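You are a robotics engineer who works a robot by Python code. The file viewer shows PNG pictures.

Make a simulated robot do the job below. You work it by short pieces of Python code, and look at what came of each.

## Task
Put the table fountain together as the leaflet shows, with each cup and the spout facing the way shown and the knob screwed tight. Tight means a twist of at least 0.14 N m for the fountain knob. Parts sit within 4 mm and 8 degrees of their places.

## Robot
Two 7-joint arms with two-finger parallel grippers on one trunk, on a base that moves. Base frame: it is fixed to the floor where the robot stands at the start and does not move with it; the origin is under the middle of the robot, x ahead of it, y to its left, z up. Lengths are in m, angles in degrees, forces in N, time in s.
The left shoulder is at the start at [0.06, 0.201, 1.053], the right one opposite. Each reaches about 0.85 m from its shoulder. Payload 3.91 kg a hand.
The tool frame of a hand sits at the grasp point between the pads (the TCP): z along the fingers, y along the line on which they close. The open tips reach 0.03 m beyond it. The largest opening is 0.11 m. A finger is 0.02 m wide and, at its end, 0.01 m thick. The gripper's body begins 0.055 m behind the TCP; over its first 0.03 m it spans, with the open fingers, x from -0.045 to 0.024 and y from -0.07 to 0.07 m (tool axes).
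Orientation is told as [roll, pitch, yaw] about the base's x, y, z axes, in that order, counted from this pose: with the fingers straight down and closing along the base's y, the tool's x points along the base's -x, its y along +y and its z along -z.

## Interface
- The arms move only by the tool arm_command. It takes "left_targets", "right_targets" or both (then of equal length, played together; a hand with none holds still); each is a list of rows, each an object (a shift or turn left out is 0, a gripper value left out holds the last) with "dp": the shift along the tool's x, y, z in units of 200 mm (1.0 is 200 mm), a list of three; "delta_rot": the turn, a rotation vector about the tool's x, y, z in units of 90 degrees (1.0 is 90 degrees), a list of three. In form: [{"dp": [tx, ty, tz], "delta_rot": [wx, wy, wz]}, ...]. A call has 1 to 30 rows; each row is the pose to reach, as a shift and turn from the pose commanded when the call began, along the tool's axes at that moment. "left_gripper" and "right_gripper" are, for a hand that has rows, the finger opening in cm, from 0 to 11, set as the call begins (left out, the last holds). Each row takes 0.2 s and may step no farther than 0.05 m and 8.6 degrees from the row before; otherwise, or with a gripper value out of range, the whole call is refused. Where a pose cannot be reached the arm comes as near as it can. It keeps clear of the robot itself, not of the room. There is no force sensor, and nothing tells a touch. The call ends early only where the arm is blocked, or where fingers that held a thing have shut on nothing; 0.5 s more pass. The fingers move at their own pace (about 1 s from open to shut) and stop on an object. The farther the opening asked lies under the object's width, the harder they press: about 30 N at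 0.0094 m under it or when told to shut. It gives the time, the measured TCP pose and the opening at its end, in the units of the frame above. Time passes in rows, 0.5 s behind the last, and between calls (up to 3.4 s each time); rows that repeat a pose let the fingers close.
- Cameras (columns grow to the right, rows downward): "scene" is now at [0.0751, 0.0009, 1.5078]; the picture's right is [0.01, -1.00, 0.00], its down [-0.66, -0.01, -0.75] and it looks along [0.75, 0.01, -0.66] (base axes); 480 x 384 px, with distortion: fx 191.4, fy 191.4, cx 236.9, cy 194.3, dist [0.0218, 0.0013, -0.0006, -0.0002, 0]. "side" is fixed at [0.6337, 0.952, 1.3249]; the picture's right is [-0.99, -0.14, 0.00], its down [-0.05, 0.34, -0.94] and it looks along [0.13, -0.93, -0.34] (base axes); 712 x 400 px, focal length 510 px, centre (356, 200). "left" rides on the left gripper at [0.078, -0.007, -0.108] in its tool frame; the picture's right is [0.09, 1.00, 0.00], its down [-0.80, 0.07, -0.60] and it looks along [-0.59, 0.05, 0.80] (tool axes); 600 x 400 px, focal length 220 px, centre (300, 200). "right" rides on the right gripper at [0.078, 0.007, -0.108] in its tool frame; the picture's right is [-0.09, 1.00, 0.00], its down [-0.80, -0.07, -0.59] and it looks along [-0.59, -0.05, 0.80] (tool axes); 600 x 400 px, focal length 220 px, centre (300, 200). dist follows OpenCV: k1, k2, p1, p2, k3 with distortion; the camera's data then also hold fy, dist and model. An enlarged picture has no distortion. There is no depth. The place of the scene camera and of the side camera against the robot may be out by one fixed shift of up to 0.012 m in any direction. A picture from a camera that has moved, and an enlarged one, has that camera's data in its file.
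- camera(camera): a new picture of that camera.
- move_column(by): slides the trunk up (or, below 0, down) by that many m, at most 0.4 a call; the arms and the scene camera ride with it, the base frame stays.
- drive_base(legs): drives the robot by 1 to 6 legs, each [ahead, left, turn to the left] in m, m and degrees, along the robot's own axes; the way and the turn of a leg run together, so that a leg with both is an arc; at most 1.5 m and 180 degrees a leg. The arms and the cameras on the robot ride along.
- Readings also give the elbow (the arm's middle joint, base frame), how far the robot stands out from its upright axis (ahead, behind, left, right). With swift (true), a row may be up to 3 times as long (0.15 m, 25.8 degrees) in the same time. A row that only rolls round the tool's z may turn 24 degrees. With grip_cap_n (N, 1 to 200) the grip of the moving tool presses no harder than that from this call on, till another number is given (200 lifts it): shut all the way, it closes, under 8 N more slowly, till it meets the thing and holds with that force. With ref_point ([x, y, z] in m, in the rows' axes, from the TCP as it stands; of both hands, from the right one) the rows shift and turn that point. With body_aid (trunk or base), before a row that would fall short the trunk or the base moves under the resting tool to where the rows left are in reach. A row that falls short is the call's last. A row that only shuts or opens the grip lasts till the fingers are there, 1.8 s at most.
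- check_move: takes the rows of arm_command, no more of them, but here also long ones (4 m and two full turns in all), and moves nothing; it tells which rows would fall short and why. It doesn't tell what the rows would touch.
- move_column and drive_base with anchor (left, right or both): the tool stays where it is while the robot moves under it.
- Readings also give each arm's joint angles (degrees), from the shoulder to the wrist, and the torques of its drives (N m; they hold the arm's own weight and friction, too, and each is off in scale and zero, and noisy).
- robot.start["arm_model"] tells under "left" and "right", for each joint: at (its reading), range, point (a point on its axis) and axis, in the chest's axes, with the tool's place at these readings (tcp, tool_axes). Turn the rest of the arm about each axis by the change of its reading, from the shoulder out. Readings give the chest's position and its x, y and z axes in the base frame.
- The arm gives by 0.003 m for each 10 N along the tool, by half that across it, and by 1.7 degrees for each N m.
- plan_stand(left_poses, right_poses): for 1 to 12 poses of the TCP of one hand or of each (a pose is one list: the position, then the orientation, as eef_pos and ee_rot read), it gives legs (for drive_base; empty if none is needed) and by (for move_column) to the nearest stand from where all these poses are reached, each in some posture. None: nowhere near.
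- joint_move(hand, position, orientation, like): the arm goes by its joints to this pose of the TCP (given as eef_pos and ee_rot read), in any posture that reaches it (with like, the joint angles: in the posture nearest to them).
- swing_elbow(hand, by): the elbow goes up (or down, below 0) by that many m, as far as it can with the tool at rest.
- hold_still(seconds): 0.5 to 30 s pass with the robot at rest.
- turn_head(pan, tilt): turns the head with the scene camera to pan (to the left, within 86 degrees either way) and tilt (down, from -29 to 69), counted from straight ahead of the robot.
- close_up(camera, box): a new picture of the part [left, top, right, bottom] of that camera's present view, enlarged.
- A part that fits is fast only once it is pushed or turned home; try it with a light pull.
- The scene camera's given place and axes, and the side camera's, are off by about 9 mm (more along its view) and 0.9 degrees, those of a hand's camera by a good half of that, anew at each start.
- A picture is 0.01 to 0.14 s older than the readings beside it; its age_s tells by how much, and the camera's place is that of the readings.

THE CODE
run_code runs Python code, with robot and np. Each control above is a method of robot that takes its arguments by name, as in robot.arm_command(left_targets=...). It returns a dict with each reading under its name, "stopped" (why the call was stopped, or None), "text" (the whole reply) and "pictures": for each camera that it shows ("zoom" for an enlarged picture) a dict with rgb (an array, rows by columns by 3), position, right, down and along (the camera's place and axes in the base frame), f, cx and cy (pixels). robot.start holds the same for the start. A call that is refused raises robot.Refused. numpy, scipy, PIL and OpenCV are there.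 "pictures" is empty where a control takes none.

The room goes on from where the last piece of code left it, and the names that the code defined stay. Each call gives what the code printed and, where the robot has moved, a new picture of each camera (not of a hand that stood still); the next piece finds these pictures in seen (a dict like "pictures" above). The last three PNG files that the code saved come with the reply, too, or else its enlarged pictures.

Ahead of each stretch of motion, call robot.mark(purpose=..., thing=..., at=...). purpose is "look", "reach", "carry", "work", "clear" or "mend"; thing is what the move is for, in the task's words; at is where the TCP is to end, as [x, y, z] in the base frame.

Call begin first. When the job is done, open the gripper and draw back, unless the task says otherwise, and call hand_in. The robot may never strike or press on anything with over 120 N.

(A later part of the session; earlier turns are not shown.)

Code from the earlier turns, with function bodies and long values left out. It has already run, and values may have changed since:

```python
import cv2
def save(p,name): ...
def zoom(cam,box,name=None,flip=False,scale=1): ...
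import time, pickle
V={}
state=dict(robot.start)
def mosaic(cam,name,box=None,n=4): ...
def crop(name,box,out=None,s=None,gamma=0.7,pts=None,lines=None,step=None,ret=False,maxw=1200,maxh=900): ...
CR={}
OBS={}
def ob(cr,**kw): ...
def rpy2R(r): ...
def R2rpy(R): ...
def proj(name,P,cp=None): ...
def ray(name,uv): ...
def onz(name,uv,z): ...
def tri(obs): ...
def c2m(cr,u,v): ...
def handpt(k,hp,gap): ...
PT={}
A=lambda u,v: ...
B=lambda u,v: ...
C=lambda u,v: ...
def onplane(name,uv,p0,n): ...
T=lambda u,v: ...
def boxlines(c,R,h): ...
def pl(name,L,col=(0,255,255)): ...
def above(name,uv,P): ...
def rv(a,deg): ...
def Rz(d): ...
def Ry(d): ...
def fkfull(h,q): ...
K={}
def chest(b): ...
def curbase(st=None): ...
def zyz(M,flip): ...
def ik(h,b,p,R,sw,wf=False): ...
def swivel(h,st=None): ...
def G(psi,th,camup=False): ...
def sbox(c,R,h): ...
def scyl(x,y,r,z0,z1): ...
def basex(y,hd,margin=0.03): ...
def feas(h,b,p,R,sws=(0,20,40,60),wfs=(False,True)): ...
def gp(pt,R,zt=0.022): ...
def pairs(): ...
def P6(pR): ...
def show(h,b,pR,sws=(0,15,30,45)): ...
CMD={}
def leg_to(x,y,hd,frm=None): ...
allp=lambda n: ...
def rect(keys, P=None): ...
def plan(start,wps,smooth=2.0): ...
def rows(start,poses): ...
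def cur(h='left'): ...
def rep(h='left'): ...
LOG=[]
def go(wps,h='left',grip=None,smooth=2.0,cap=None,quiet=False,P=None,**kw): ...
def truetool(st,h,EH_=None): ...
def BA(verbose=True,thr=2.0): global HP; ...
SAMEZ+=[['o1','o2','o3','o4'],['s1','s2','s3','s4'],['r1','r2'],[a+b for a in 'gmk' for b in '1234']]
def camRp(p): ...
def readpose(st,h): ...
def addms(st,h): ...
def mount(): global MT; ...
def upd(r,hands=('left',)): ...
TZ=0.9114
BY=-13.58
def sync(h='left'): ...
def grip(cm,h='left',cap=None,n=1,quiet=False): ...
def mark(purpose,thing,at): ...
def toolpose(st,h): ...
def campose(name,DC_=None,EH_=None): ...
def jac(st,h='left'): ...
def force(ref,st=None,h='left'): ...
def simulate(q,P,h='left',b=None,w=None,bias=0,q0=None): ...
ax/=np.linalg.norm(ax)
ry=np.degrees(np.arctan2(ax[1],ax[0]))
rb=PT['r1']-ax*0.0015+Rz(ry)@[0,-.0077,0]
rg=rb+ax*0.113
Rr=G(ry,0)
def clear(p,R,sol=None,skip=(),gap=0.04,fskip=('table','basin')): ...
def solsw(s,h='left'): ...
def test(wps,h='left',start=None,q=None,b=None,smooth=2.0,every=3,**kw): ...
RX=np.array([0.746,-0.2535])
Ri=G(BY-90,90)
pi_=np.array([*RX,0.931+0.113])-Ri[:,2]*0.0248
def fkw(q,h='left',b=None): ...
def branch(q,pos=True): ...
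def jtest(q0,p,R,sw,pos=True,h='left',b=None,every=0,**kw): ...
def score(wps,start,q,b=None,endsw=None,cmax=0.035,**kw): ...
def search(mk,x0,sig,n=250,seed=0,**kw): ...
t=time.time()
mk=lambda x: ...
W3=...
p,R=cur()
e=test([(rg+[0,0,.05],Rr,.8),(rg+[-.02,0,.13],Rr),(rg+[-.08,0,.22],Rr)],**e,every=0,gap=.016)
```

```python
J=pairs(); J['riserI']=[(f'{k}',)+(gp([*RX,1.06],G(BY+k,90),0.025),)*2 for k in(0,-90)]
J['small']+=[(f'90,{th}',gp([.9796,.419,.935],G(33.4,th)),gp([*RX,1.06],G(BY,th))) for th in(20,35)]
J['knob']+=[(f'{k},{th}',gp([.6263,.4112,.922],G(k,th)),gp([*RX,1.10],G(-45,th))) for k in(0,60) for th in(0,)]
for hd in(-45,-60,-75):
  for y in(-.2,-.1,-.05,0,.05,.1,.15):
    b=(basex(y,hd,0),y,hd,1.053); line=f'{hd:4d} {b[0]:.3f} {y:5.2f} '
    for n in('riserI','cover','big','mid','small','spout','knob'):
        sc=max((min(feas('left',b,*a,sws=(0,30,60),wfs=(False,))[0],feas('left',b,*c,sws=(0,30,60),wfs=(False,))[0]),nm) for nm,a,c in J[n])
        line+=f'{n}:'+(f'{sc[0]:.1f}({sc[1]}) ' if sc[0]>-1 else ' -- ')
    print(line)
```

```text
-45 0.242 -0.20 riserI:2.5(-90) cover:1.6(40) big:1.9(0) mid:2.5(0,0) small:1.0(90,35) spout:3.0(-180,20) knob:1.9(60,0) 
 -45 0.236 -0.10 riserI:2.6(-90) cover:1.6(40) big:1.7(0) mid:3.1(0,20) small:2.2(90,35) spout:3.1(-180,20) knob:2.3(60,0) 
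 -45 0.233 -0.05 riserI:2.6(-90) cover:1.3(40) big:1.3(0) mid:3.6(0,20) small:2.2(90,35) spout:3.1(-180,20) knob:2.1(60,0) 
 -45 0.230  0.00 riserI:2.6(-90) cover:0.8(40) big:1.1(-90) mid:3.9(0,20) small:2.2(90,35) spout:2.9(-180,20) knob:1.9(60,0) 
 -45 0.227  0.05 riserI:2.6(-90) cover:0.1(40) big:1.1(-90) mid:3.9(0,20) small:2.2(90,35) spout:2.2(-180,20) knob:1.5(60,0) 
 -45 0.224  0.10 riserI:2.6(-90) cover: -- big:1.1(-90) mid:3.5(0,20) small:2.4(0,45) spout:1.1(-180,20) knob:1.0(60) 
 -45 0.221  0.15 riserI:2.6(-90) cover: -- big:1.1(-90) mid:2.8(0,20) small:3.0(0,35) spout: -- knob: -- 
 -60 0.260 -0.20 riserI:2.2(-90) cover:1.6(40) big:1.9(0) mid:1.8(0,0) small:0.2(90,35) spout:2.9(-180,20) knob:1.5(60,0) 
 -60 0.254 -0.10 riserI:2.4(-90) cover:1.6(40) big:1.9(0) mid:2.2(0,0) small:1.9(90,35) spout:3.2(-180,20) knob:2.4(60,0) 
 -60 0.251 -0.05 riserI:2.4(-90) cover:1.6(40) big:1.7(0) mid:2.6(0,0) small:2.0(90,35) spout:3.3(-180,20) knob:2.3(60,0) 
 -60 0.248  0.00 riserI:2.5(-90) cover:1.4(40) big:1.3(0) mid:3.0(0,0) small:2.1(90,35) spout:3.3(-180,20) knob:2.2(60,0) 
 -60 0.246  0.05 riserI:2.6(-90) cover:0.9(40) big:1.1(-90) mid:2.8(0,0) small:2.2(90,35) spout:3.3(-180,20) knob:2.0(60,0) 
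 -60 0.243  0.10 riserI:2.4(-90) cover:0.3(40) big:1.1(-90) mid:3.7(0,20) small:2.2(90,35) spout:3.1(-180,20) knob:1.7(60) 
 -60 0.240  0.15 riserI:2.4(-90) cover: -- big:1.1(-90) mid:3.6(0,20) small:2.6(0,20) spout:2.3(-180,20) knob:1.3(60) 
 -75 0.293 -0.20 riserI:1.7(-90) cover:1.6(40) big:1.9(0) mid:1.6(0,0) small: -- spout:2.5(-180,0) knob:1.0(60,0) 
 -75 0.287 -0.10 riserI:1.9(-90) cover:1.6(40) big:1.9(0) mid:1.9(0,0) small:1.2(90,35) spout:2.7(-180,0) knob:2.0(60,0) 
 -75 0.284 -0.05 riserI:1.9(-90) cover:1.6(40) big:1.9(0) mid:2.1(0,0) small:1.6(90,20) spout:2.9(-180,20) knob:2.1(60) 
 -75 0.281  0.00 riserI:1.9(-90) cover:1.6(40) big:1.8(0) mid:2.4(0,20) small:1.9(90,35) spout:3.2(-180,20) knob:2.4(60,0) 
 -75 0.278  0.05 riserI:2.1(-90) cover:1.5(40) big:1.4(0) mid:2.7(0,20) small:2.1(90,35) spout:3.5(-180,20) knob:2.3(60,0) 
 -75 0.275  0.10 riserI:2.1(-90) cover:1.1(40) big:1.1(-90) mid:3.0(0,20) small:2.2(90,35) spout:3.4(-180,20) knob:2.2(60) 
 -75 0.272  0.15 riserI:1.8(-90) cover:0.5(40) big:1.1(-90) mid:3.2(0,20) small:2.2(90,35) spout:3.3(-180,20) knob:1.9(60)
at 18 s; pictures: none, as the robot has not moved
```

```python
p,R=cur()
mark('clear','pump',p+[0,-.04,.15])
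ok=go([(p+[0,0,.003],R,.1)],grip=6.4,smooth=1) and go([(p+[0,0,.06],R,.8),(p+[0,-.04,.15],R)])
mosaic('left','left5',[150,0,600,200]); mosaic('scene','scene5',[220,190,380,254],6); mosaic('side','side5',[330,130,440,195],6)
e=jtest(state['left_joint angles'],rg+[-.03,0,.125],Rr,30,gap=.065,every=4)
crop('left5',[400,0,1200,600],'a.png',s=1.4,gamma=0.5)
crop('side5',[190,200,400,350],'c.png',s=4,gamma=0.45)
```

```text
left t 18.7 pos [ 0.7438 -0.2616  0.965 ] err mm [0.3 0.6 0.5] deg [ 0.17 -0.11  0.03] gap 0.0644 sw 19 
   q [-16.2, -1.9, -52.9, 120.7, -23.3, 50.3, 9.9] tau [-1.53, -1.85, 1.26, -5.49, -0.06, 0.1, 0.05]
left t 20.5 pos [ 0.7436 -0.3026  1.1116] err mm [ 0.1 -0.3  0.1] deg [ 0.19 -0.18  0.  ] gap 0.0644 sw 36 
   q [-23.5, -12.6, -34.9, 103.6, -27.4, 83.4, 24.7] tau [-1.04, 0.84, 2.09, -6.23, 0.05, -0.02, -0.01]
   0 [ 0.742 -0.301  1.113] [ 0.01  0.   -1.  ] (0.105, 'leaflet')
   4 [ 0.791 -0.345  1.151] [ 0.1   0.08 -0.99] (0.073, 'leaflet')
   8 [ 0.833 -0.402  1.165] [ 0.15  0.12 -0.98] (0.051, 'F:strainer')
   12 [ 0.872 -0.46   1.154] [ 0.14  0.12 -0.98] (0.033, 'F:strainer')
   16 [ 0.909 -0.506  1.12 ] [ 0.09  0.08 -0.99] (0.029, 'F:strainer')
   20 [ 0.945 -0.533  1.069] [-0.  0. -1.] (0.052, 'strainer')
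J [-24. -13. -35. 104. -27.  83.  25.] -> [ 13.  47.  11.  37. -28.  94.  42.] worst (0.025, 'F:strainer') 14 margin 21
a.png left5 origin 400 0 scale 1.4
c.png side5 origin 190 200 scale 4
at 20 s; pictures: scene, left, side, a.png, c.png
```

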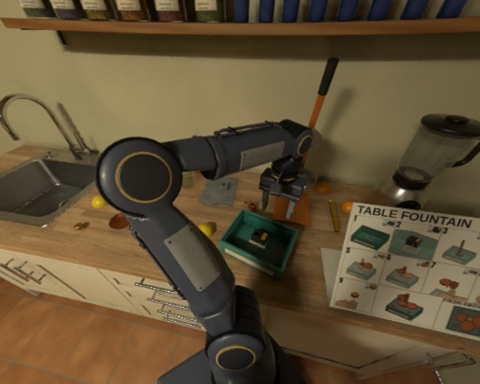

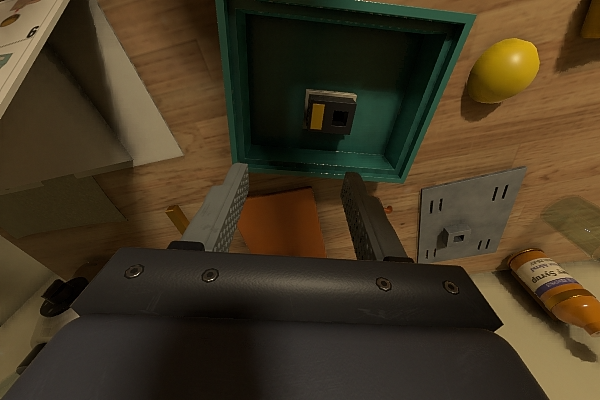

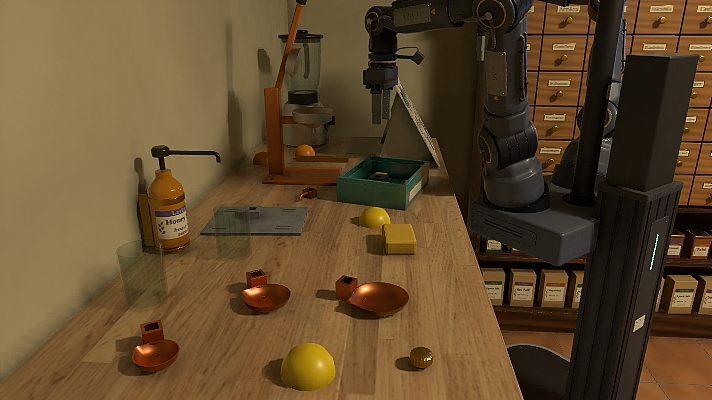

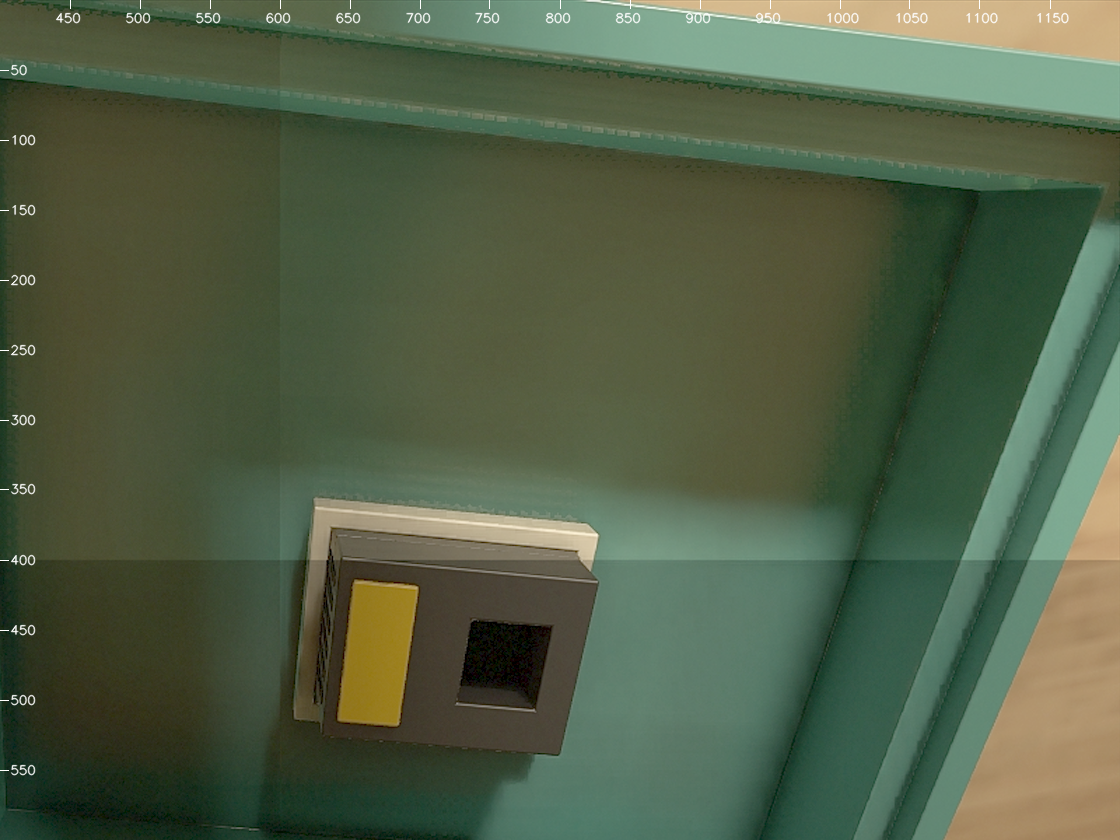

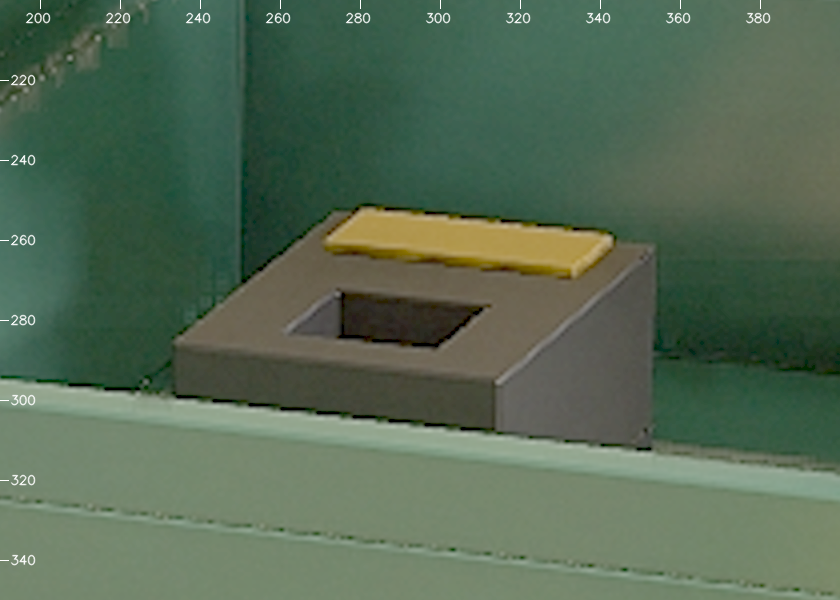

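```python
for k in list(OBS):
    if k[1] in('h1','h2','h3','h4','qFLb','qFRb'): OBS.pop(k)
ob('a.png',uFRt=(342,557),uFLt=(598,580),uBLt=(560,755),uBRt=(323,736),hFR=(470,619),hFL=(553,626),hBL=(536,711),hBR=(456,704),fFRt=(315,506),fFLt=(598,534),fBRt=(294,719))
ob('c.png',uBLt=(175,344),uFLt=(497,382),uFRt=(655,245),uBRt=(337,211),hBL=(283,334),hBR=(341,290),hFR=(492,307),hFL=(437,349))
SAMEZ.append(['uFRt','uFLt','uBLt','uBRt','hFR','hFL','hBL','hBR'])
mosaic('left','left5w',[150,0,600,300])
crop('left5w',[950,620,1550,1080],'a.png',s=2,gamma=0.6)
crop('left5w',[0,0,1400,960],'b.png',s=0.9,gamma=0.6,pts=allp('left5w'))
th=np.linspace(0,6.28,24)
crop('scene2',[1200,0,1800,450],'c.png',s=1.5,pts=proj('scene2',np.array([.931+.058*np.cos(th),-.368+.058*np.sin(th),1.096+0*th]).T).tolist()+proj('scene2',np.array([1.0136+.034*np.cos(th),-.602+.034*np.sin(th),TZ+0*th]).T).tolist())
```

```text
a.png left5w origin 950 620 scale 2
b.png left5w origin 0 0 scale 0.9
c.png scene2 origin 1200 0 scale 1.5
at 20 s; pictures: a.png, b.png, c.png
```

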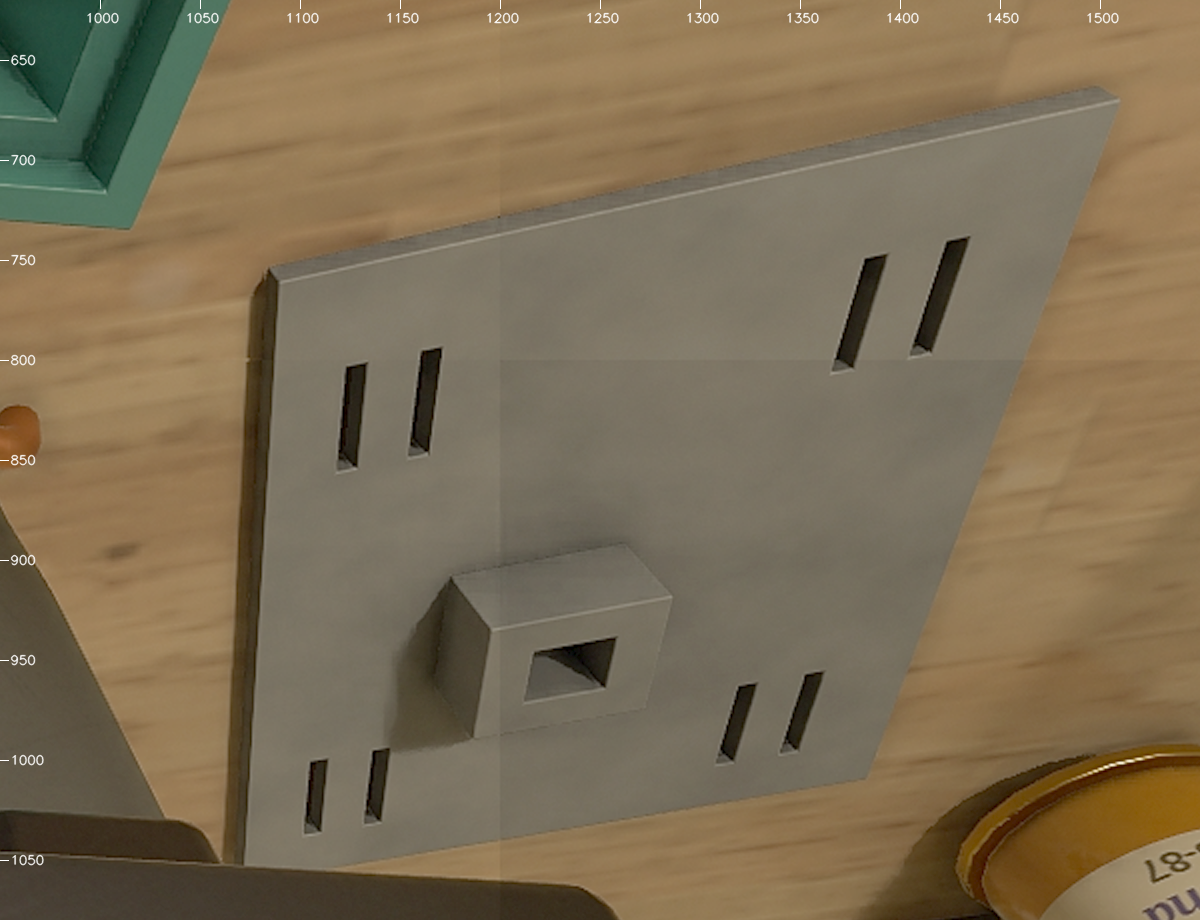

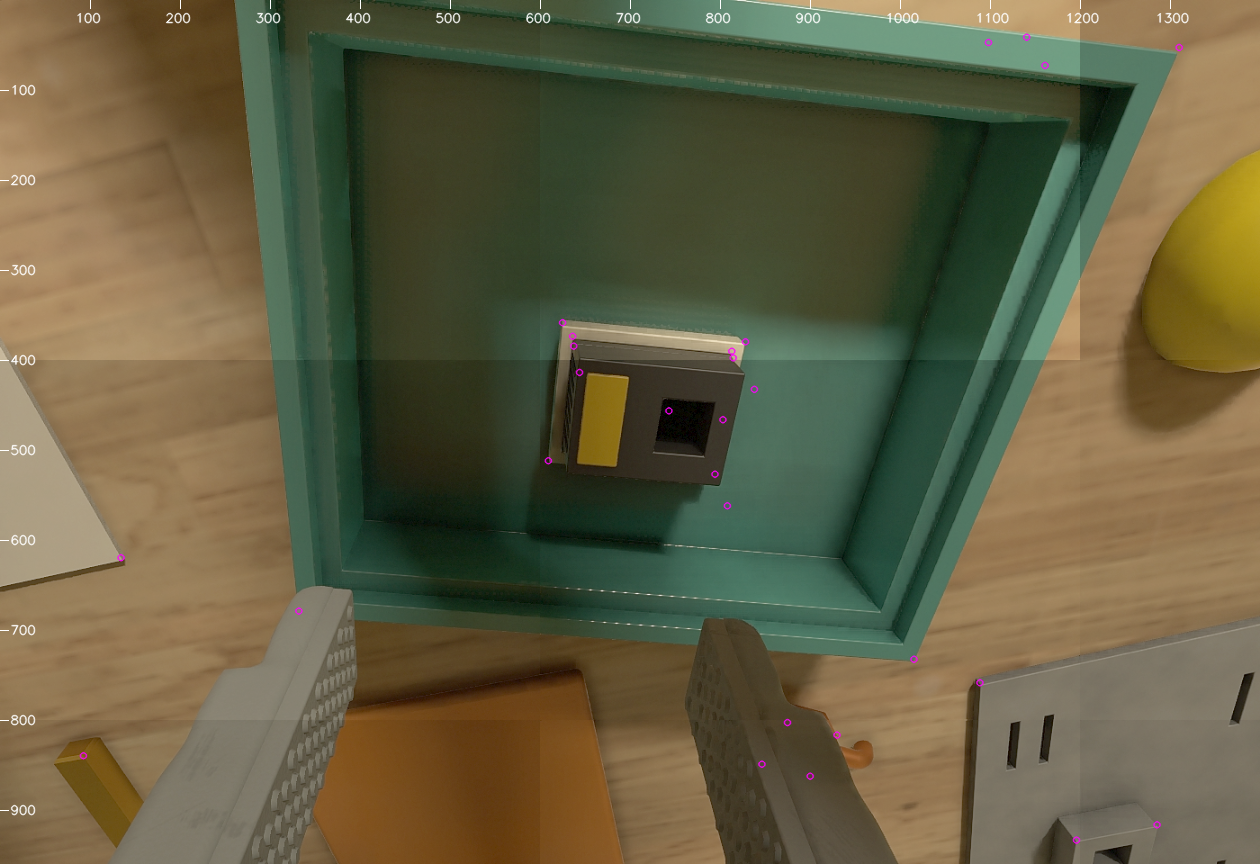

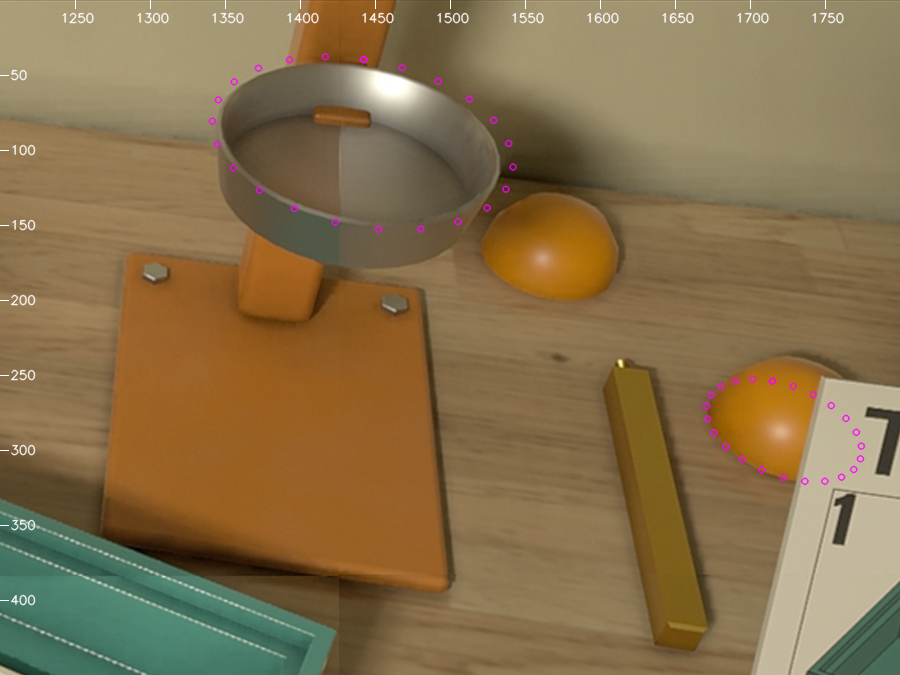

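```python
ob('a.png',cFRt=(280,282),cFLt=(1120,98),cBLt=(867,778),bBLt=(131,229),o1=(672,597),o2=(491,630),o3=(474,738),o4=(645,707))
CH=[c2m('a.png',*q) for q in[(617,637),(534,652),(523,703),(605,689)]]; BI=[c2m('a.png',107,192),c2m('b.png',1138,83)]
ob('b.png',bFLt=(1177,52))
BA(False)
for o in 'bfuc': print(o,rect([o+k+'t' for k in('FL','FR','BR','BL')]))
print('hole',rect(['hFL','hFR','hBR','hBL'])); print('boss',rect(['o1','o2','o3','o4']),'\nboss hole',rect(None,[onz(*q,PT['o1'][2]) for q in CH]))
bc=rect(['b'+k+'t' for k in('FL','FR','BR','BL')])[0]; print([Rz(-BY)@(onz(*q,bc[2])-bc) for q in BI])
def jgo(e,h='left'):
    p,R=e['start']; r=upd(robot.joint_move(hand=h,position=[float(x) for x in p],orientation=[float(x) for x in R2rpy(R)],like=[float(x) for x in e['q']])); CMD[h]=(p,R); rep(h)
    LOG.append(({k:v for k,v in r.items() if k!='pictures'},(p,R)))
    if r['stopped']: print(r['text']); CMD.pop(h)
    return not r['stopped']
e=jtest(state['left_joint angles'],rg+[-.035,-.005,.125],Rr,30,gap=.065)
mark('reach','riser tube',rg)
jgo(e); print(state['chest position'])
```

```text
b (array([ 0.7271, -0.263 ,  0.9717]), np.float64(-13.59), np.float64(0.2186), np.float64(0.1685))
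f (array([ 0.744 , -0.2629,  0.9282]), np.float64(-13.68), np.float64(0.0609), np.float64(0.0449))
u (array([ 0.7433, -0.2624,  0.9538]), np.float64(-13.32), np.float64(0.0512), np.float64(0.0354))
c (array([ 0.9835, -0.0302,  0.9152]), np.float64(7.27), np.float64(0.1531), np.float64(0.2032))
hole (array([ 0.7457, -0.2528,  0.9538]), np.float64(-13.43), np.float64(0.017), np.float64(0.017))
boss (array([ 0.9993, -0.0442,  0.9334]), np.float64(7.71), np.float64(0.0371), np.float64(0.037)) 
boss hole (array([ 0.9996, -0.0441,  0.9334]), np.float64(6.78), np.float64(0.0175), np.float64(0.0174))
[array([0.0782, 0.103 , 0.    ]), array([-0.078,  0.103,  0.   ])]
J [-24. -13. -35. 104. -27.  83.  25.] -> [ 13.  46.  11.  38. -28.  94.  42.] worst (0.027, 'F:strainer') 14 margin 21
left t 23.3 pos [ 0.9394 -0.5384  1.0688] err mm [-0.6 -0.7 -0.1] deg [ 0.06  0.18 -0.02] gap 0.0644 sw 28 
   q [12.1, 45.5, 9.1, 39.2, -26.5, 93.2, 42.1] tau [-6.03, -17.92, 1.09, -6.33, 0.01, -0.03, -0.01]
[0.2554, -0.3516, 1.0524]
at 23 s; pictures: scene, left, side
```

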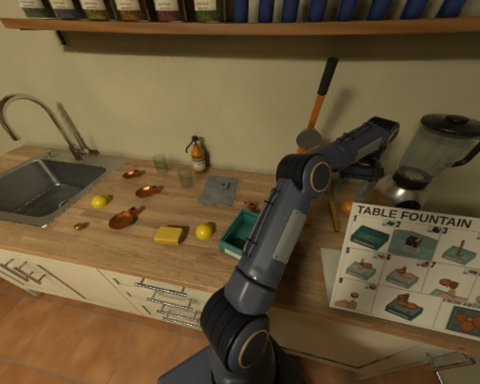

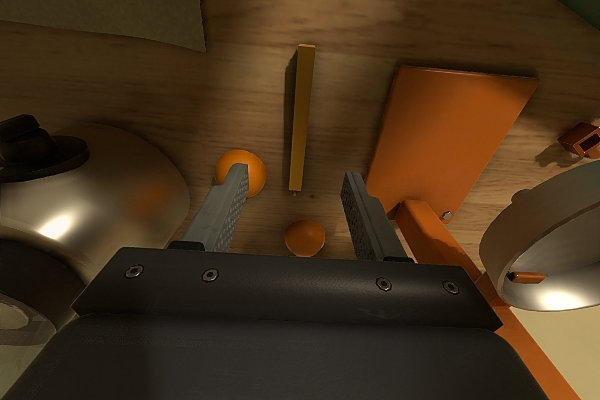

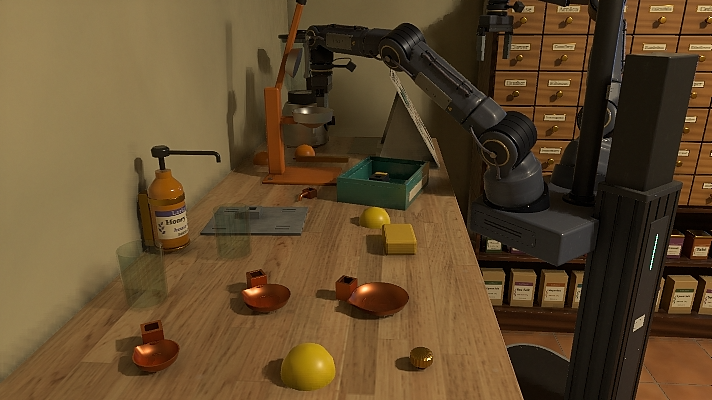

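```python
mosaic('left','left6',[225,0,375,200])
rc=rb+ax*0.0803
crop('left6',[150,150,450,800],'a.png',s=1.45,gamma=0.5,lines=pl('left6',boxlines(rc,Rz(ry),np.array([.0803,.0077,.0077]))))
crop('left6',[260,160,400,240],'b.png',s=6,gamma=0.5)
crop('left6',[210,720,350,800],'c.png',s=6,gamma=0.5)
```

```text
a.png left6 origin 150 150 scale 1.45
b.png left6 origin 260 160 scale 6
c.png left6 origin 210 720 scale 6
at 23 s; pictures: a.png, b.png, c.png
```

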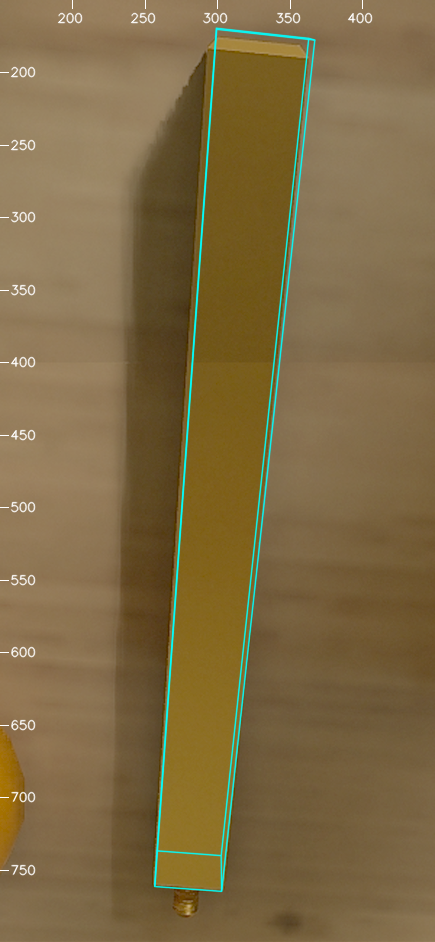

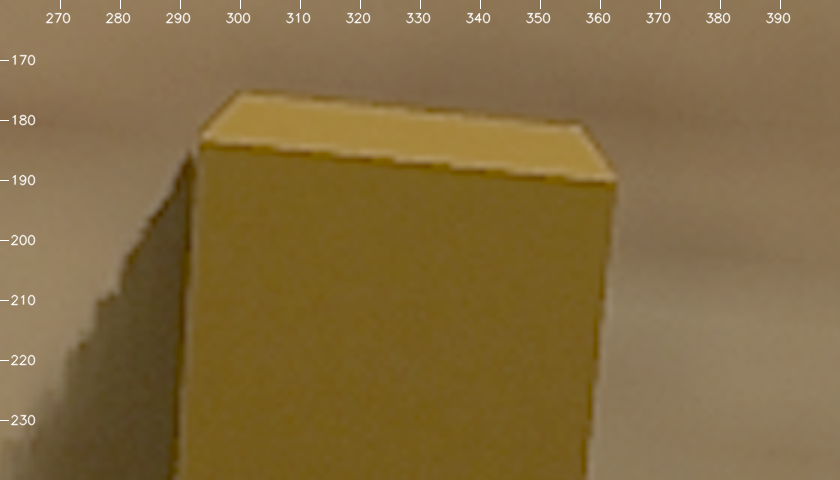

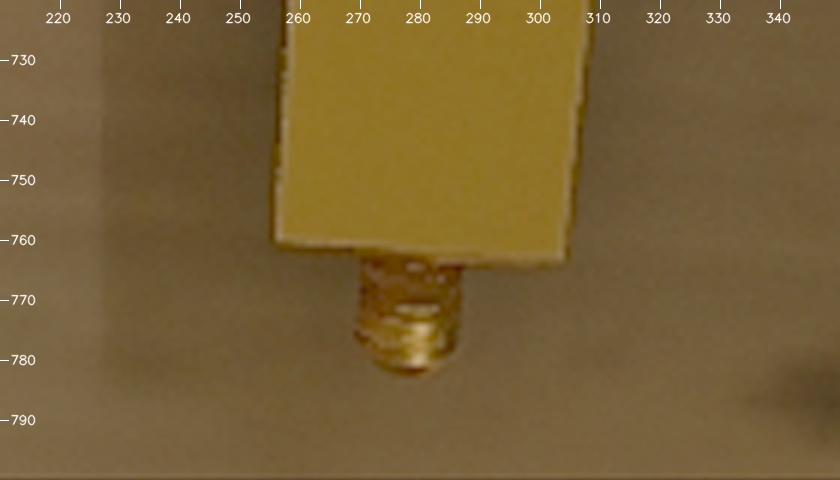

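```python
Q=np.array([onz(*q,TZ+.016) for q in[B(618,183),B(198,141),C(272,244),C(567,265)]]); print(rect(None,Q))
rc,ry,_,rl=rect(None,Q); ax=Rz(ry)[:,0]; rb=rc-ax*(rl/2+.0015); rg=rb+ax*0.113; rg[2]=TZ+0.0328; Rr=G(ry,0); print(rg)
Wa=[(rg+[0,0,.045],Rr),(rg,Rr,.5)]
e=test(Wa,gap=.034,every=0)
HELD=np.array([[x,0,.025,.011] for x in np.linspace(-.05,.11,9)])
Wb=[(rg+[0,0,.05],Rr,.7),(rg+[-.025,0,.14],Rr),(rg+[-.10,0.0,.25],G(-5,0)),([.82,-.49,1.26],G(-18,5))]
e=test(Wb,**e,gap=.016,every=2)
B2=(0.24,-0.09,-47,1.053)
cp,cR=chest(curbase()); cp2,cR2=chest(B2); st2=(cp2+cR2@cR.T@(e['start'][0]-cp),cR2@cR.T@e['start'][1])
RX=np.array([0.7457,-0.2528]); Ri=G(-13.4-90,90); pi_=np.array([*RX,0.9315+0.113])-Ri[:,2]*0.0248
test([(pi_+[0,0,.09],Ri),(pi_,Ri,.5)],start=st2,q=e['q'],b=B2,gap=.016)
```

```text
(array([ 0.9433, -0.5349,  0.9274]), np.float64(3.42), np.float64(0.0162), np.float64(0.1574))
[ 0.976  -0.5329  0.9442]
6 rows; worst (0.012, 'F:orange') 3 joint margin 23 end [ 18.  55.   8.  41. -27.  80.  40.] sw 27
  0 [ 0.976 -0.533  0.952] [ 18.  55.   8.  41. -27.  81.  40.] sw 27 (0.019, 'F:orange')
  2 [ 0.971 -0.533  1.009] [ 16.  52.   9.  36. -27.  88.  40.] sw 28 (0.039, 'strainer')
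  4 [ 0.943 -0.533  1.091] [ 12.  46.   9.  34. -27.  97.  40.] sw 29 (0.057, 'cone')
  6 [ 0.895 -0.532  1.165] [  6.  39.  10.  36. -27. 104.  38.] sw 31 (0.046, 'F:leaflet')
  8 [ 0.845 -0.509  1.231] [  3.  28.  12.  44. -29. 107.  33.] sw 34 (0.011, 'F:leaflet')
  10 [ 0.82 -0.49  1.26] [  2.  22.  13.  49. -29. 108.  29.] sw 35 (0.039, 'F:leaflet')
11 rows; worst (0.011, 'F:leaflet') 7 joint margin 7 end [  2.  22.  13.  49. -29. 108.  29.] sw 35
  0 [ 0.803 -0.229  1.258] [  3.  20.  14.  51. -28. 105.  28.] sw 35 (0.125, 'F:cone')
  3 [ 0.793 -0.229  1.234] [ 12.   6.  15.  75. -16.  77.  14.] sw 32 (0.126, 'F:cone')
  6 [ 0.782 -0.229  1.207] [ 19.  -4.   9.  93.  10.  53. -21.] sw 27 (0.129, 'table')
  9 [ 0.771 -0.229  1.18 ] [ 20.  -4.  -3. 105.  48.  50. -73.] sw 23 (0.129, 'table')
  12 [ 0.759 -0.229  1.153] [  24.    5.  -10.  110.   72.   69. -114.] sw 17 (0.114, 'basin')
  15 [ 0.751 -0.229  1.113] [  29.   17.  -10.  109.   77.   85. -137.] sw 13 (0.054, 'basin')
  18 [ 0.751 -0.229  1.05 ] [  31.   26.  -11.  110.   77.   86. -147.] sw 10 (0.03, 'basin')
  19 [ 0.751 -0.229  1.045] [  32.   27.  -11.  110.   78.   86. -148.] sw 10 (0.027, 'table')
20 rows; worst (0.027, 'table') 19 joint margin 10 end [  32.   27.  -11.  110.   78.   86. -148.] sw 10
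at 23 s; pictures: none, as the robot has not moved
```

```python
HELD=np.zeros((0,4)); e=test(Wa,gap=.034,every=0)
HELD=np.array([[x,0,.025,.011] for x in np.linspace(-.05,.11,9)])
Wb=[(rg+[0,0,.05],Rr,.7),(rg+[-.02,0,.135],Rr),([.895,-.525,1.175],G(-12,0)),([.83,-.47,1.22],G(-38,8))]
test(Wb,**e,gap=.016,every=2)
ref=dict(state)
go(Wa,grip=3.2)
mosaic('left','left7',[225,0,375,200]); mosaic('side','side7',[270,130,380,195],6)
crop('side7',[100,60,500,300],'a.png',s=3,gamma=0.5)
```

```text
6 rows; worst (0.012, 'F:orange') 3 joint margin 23 end [ 18.  55.   8.  41. -27.  80.  40.] sw 27
  0 [ 0.976 -0.533  0.952] [ 18.  55.   8.  41. -27.  81.  40.] sw 27 (0.019, 'F:orange')
  2 [ 0.972 -0.533  1.007] [ 16.  52.   9.  36. -27.  88.  40.] sw 28 (0.038, 'F:orange')
  4 [ 0.948 -0.532  1.088] [ 12.  47.   9.  33. -27.  97.  38.] sw 29 (0.055, 'cone')
  6 [ 0.904 -0.525  1.159] [  8.  39.  11.  37. -28. 103.  30.] sw 32 (0.058, 'F:lstrut')
  8 [ 0.865 -0.5    1.196] [  9.  27.  14.  50. -28. 100.  20.] sw 33 (0.027, 'F:leaflet')
  10 [ 0.835 -0.474  1.217] [ 11.  17.  17.  61. -27.  96.  10.] sw 34 (0.05, 'F:leaflet')
  11 [ 0.83 -0.47  1.22] [ 12.  16.  17.  63. -26.  95.   8.] sw 34 (0.053, 'F:leaflet')
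12 rows; worst (0.019, 'F:orange') 0 joint margin 12 end [ 12.  16.  17.  63. -26.  95.   8.] sw 34
left t 24.9 pos [ 0.9761 -0.5324  0.9441] err mm [ 0.1  0.5 -0.1] deg [-0.04  0.03  0.22] gap 0.0323 sw 25 
   q [18.0, 54.8, 7.4, 41.7, -25.9, 79.5, 40.3] tau [-6.51, -19.58, 1.21, -6.14, -0.02, 0.03, 0.06]
a.png side7 origin 100 60 scale 3
at 25 s; pictures: scene, left, side, a.png
```

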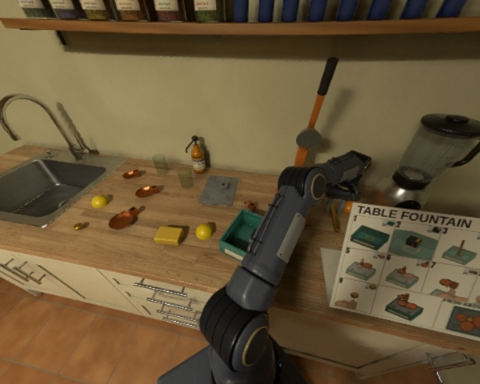

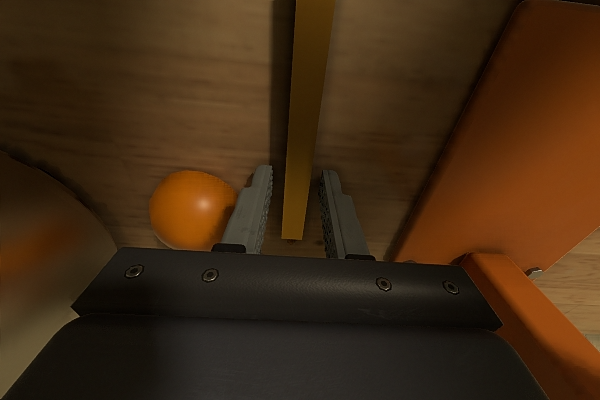

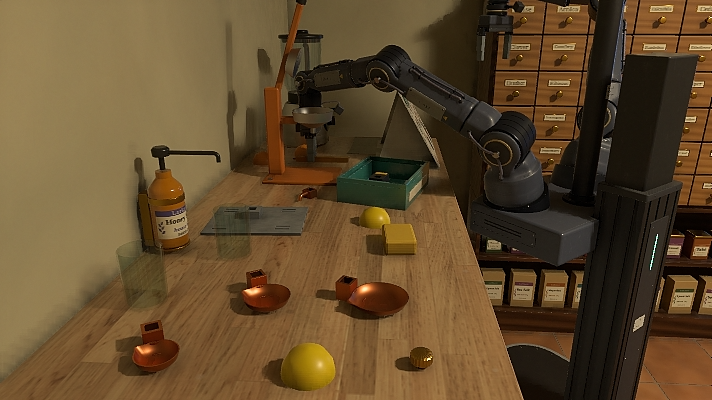

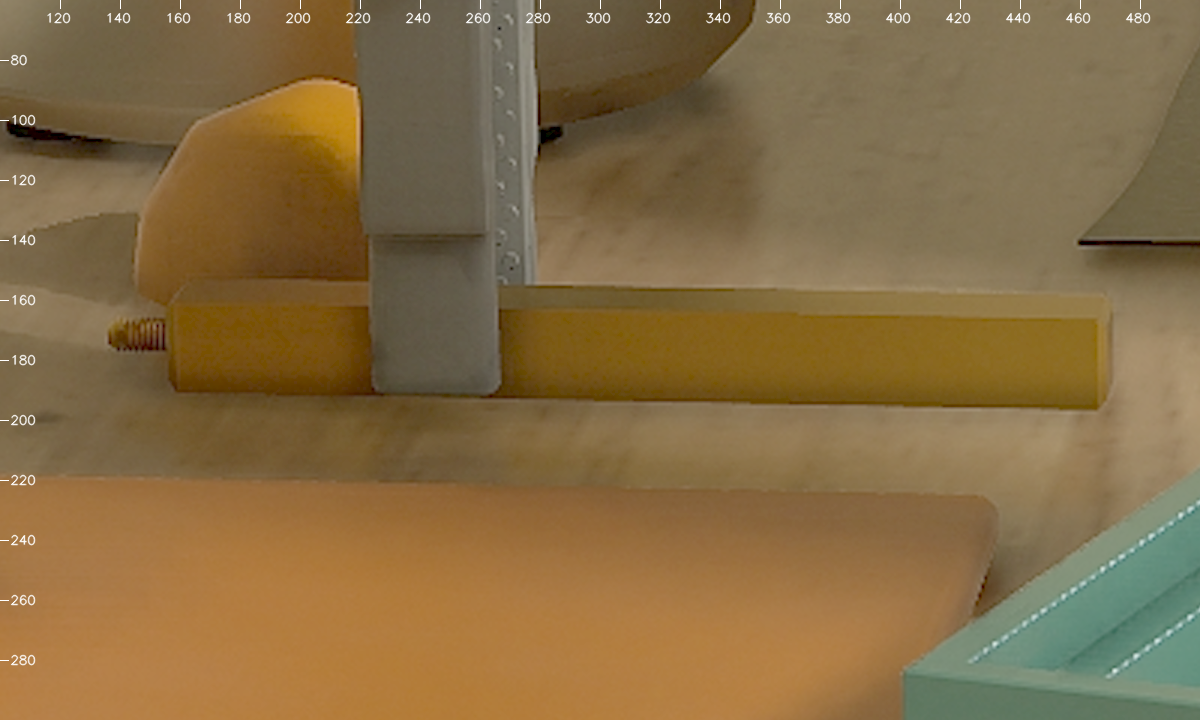

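```python
grip(0)
mosaic('left','left8',[225,0,375,300])
if 0.012<state['left_finger_gap']<0.018:
    mark('carry','riser tube',pi_)
    go(Wb)
    mosaic('left','left9',[225,0,375,300])
    save(np.hstack([crop(n,[100,0,500,1100],s=.8,gamma=.5,ret=True) for n in('left8','left9')]),'a.png')
print('chest corner',tri([('side0',(472*4,204*4)),('scene1',(V['scene1']['cx']+V['scene1']['f']*(200-236.9)/191.4/1.015,V['scene1']['cy']+V['scene1']['f']*(350-194.3)/191.4/1.015))]))
```

```text
left t 25.6 pos [ 0.9761 -0.5321  0.9441] err mm [ 0.1  0.8 -0.1] deg [-0.01  0.09  0.23] gap 0.0154 sw 25 
   q [18.0, 54.8, 7.4, 41.6, -25.9, 79.6, 40.3] tau [-6.79, -19.1, 1.31, -6.36, 0.0, -0.03, 0.06]
left t 28.5 pos [ 0.8282 -0.47    1.2202] err mm [-1.8  0.   0.2] deg [ 0.03  0.17 -0.19] gap 0.0154 sw 33 
   q [11.5, 15.3, 16.8, 62.7, -26.1, 95.3, 7.8] tau [-4.32, -11.01, 2.25, -7.01, -0.11, -0.01, 0.0]
chest corner [ 0.4611 -0.1862  0.9083]
at 28 s; pictures: scene, left, side, a.png
```

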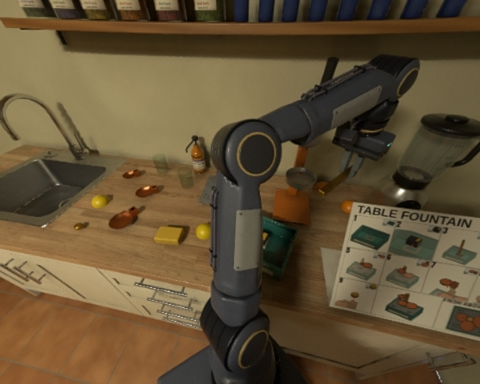

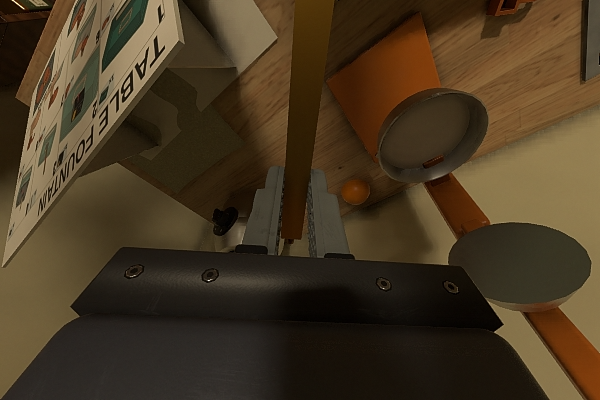

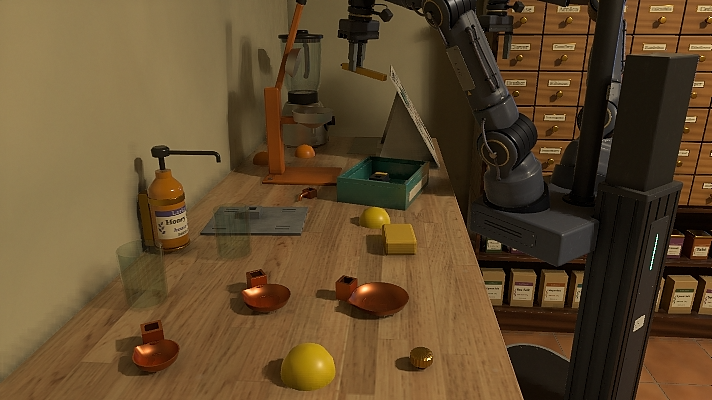

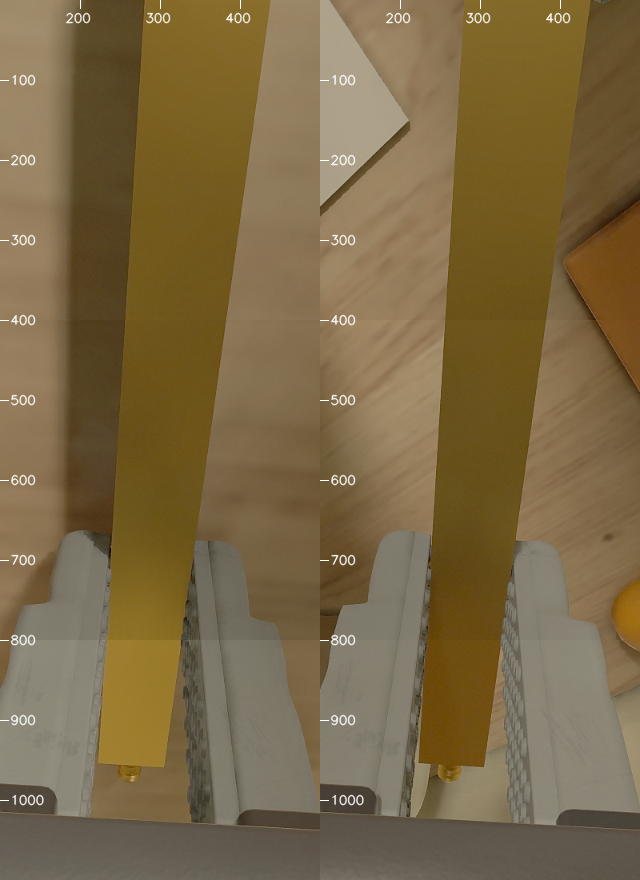

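```python
mosaic('left','left9l',[0,0,200,280],6)
# rectify leaflet
o=np.array([0.5875,-0.497,TZ]); ex=np.array([0.6142,-0.8877,TZ])-np.array([0.5888,-0.4939,TZ]); ey=np.array([0.7345,-0.487,1.1763])-o
uu,vv=np.meshgrid(np.linspace(-.05,1.05,1200),np.linspace(1.05,-.05,920))
m=proj('left9l',o+uu[...,None]*ex+vv[...,None]*ey).astype(np.float32)
im=cv2.remap(V['left9l']['rgb'],m[...,0],m[...,1],cv2.INTER_CUBIC); save((255*(im/255.)**.7).astype(np.uint8),'a.png')
CR['t']=('left2',0,200,1)
for z in(0.1,.2,.3): print(z,[onz(*T(*q),z).round(3) for q in[(170,119),(240,100),(300,78),(345,0)]])
mosaic('scene','scene9',[140,288,380,384],4); crop('scene9',[0,0,960,384],'b.png',s=1.2,gamma=.5)
```

```text
0.1 [array([ 0.538, -0.453,  0.1  ]), array([ 0.539, -0.377,  0.1  ]), array([ 0.535, -0.31 ,  0.1  ]), array([ 0.486, -0.242,  0.1  ])]
0.2 [array([ 0.536, -0.408,  0.2  ]), array([ 0.536, -0.339,  0.2  ]), array([ 0.533, -0.28 ,  0.2  ]), array([ 0.489, -0.218,  0.2  ])]
0.3 [array([ 0.533, -0.363,  0.3  ]), array([ 0.533, -0.302,  0.3  ]), array([ 0.53 , -0.249,  0.3  ]), array([ 0.491, -0.194,  0.3  ])]
b.png scene9 origin 0 0 scale 1.2
at 28 s; pictures: a.png, b.png
```

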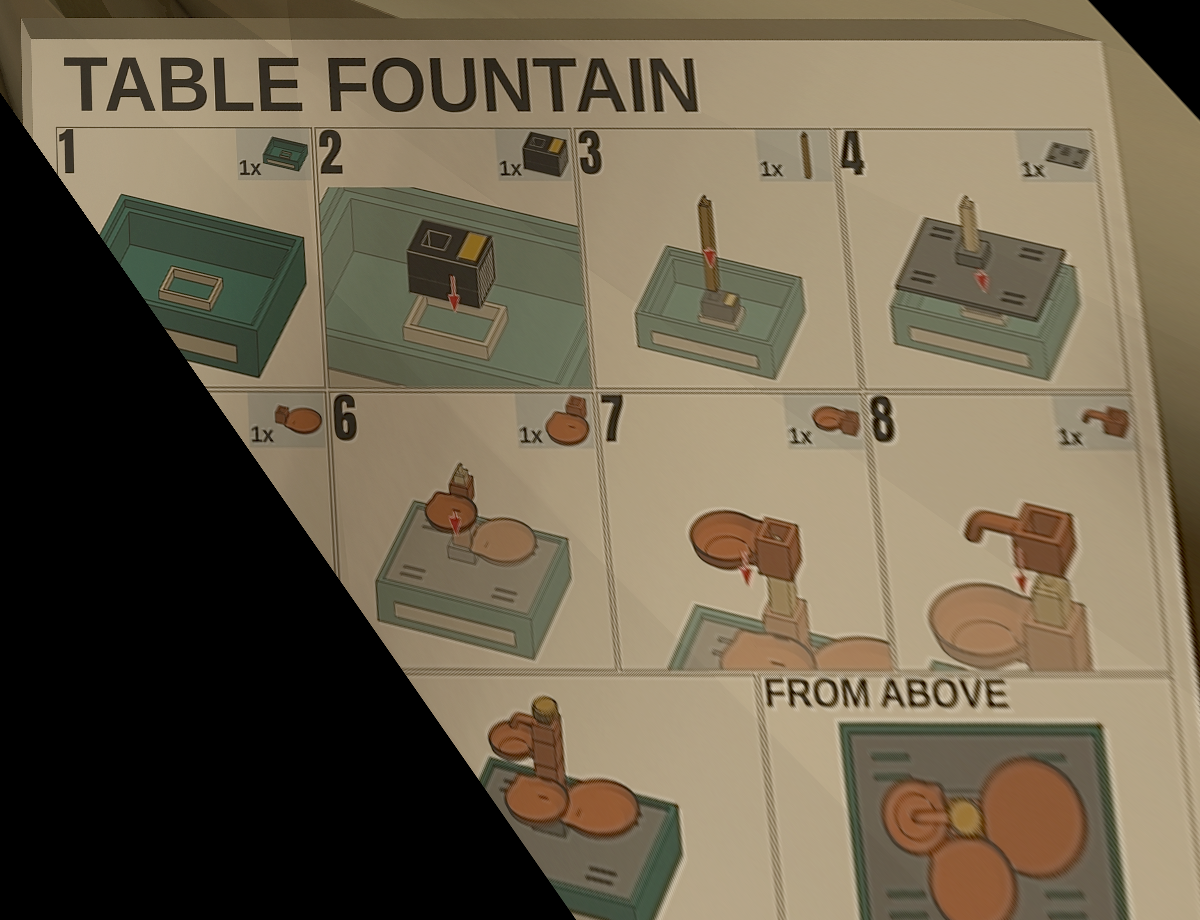

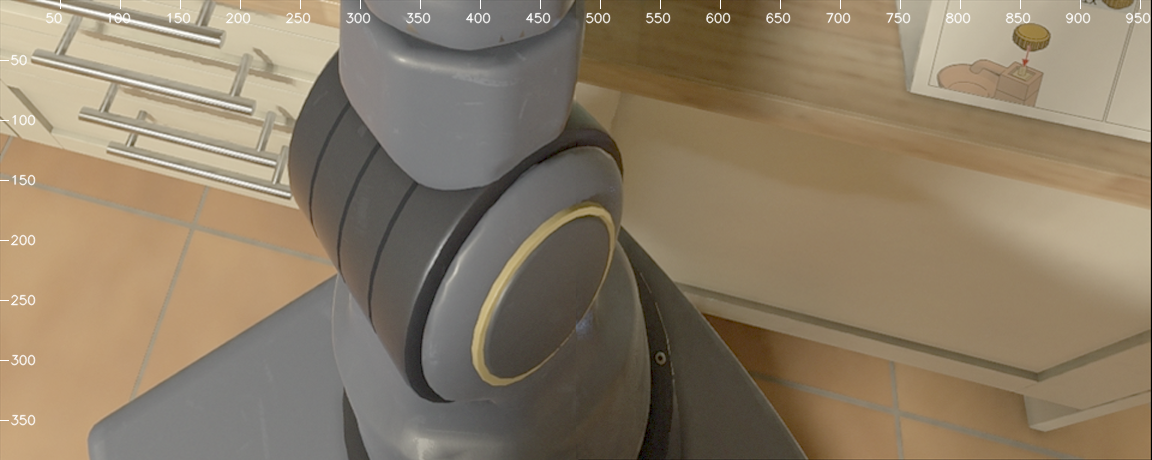

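```python
mark('carry','riser tube',pi_)
b=curbase()
r=upd(robot.drive_base(legs=[leg_to(0.234,-0.09,b[2],frm=b)]),('left','right')); print(r['text'])
CMD.clear(); sync()
e=test([(pi_+[0,0,.09],Ri),(pi_+[0,0,.032],Ri,.5)],gap=.016); test([(pi_,Ri,.5)],**e,every=0,gap=.016)
```

```text
clock: 30.9
left_eef_pos: [0.8102, -0.2097, 1.2187]
left_ee_rot: [0.0, -7.8, -38.2]
left_finger_gap: 0.0154
left_joint angles: [11.4, 15.3, 16.8, 62.6, -26.2, 95.4, 7.8]
left_joint torques: [-4.14, -11.03, 1.98, -7.17, -0.13, -0.05, 0.04]
left_elbow: [0.5747, 0.028, 1.3543]
right_eef_pos: [0.4107, -0.4983, 1.2312]
right_ee_rot: [-0.1, 0.1, -47.0]
right_finger_gap: 0.1102
right_joint angles: [-14.5, 15.8, 16.7, 71.5, -22.1, 103.2, 27.8]
right_joint torques: [-3.51, -7.61, 3.0, -5.58, -0.02, -0.15, -0.03]
right_elbow: [0.1237, -0.3965, 1.3663]
trunk travel left (down, up): [-0.497, 0.093]
robot x, y, heading: [0.2326, -0.0908, -47.2]
stands out: [0.52, 0.287, 0.397, 0.369]
chest position: [0.2362, -0.0904, 1.0536]
chest axes: [[0.6823, -0.731, -0.0018], [0.731, 0.6823, -0.0004], [0.0015, -0.001, 1.0]]
head pan, tilt: [61.9, 41.1]
  0 [ 0.809 -0.21   1.217] [ 12.  14.  17.  65. -25.  93.   7.] sw 33 (0.126, 'F:strainer')
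  3 [ 0.796 -0.215  1.199] [ 22.   3.  17.  83.  -6.  68. -13.] sw 29 (0.125, 'F:strainer')
  6 [ 0.782 -0.219  1.178] [ 29.  -3.  10.  97.  27.  53. -53.] sw 24 (0.132, 'table')
  9 [ 0.768 -0.223  1.158] [ 32.   1.   2. 106.  60.  60. -98.] sw 20 (0.132, 'table')
  12 [ 0.754 -0.228  1.136] [  37.   12.    1.  108.   74.   78. -128.] sw 17 (0.082, 'basin')
  15 [ 0.751 -0.229  1.083] [  40.   21.    1.  109.   75.   82. -141.] sw 16 (0.035, 'basin')
  16 [ 0.751 -0.229  1.077] [  40.   22.    1.  109.   75.   82. -142.] sw 16 (0.033, 'basin')
17 rows; worst (0.033, 'basin') 16 joint margin 22 end [  40.   22.    1.  109.   75.   82. -142.] sw 16
4 rows; worst (0.027, 'table') 3 joint margin 25 end [  41.   27.    0.  109.   75.   81. -147.] sw 15
at 31 s; pictures: scene, right, left, side
```

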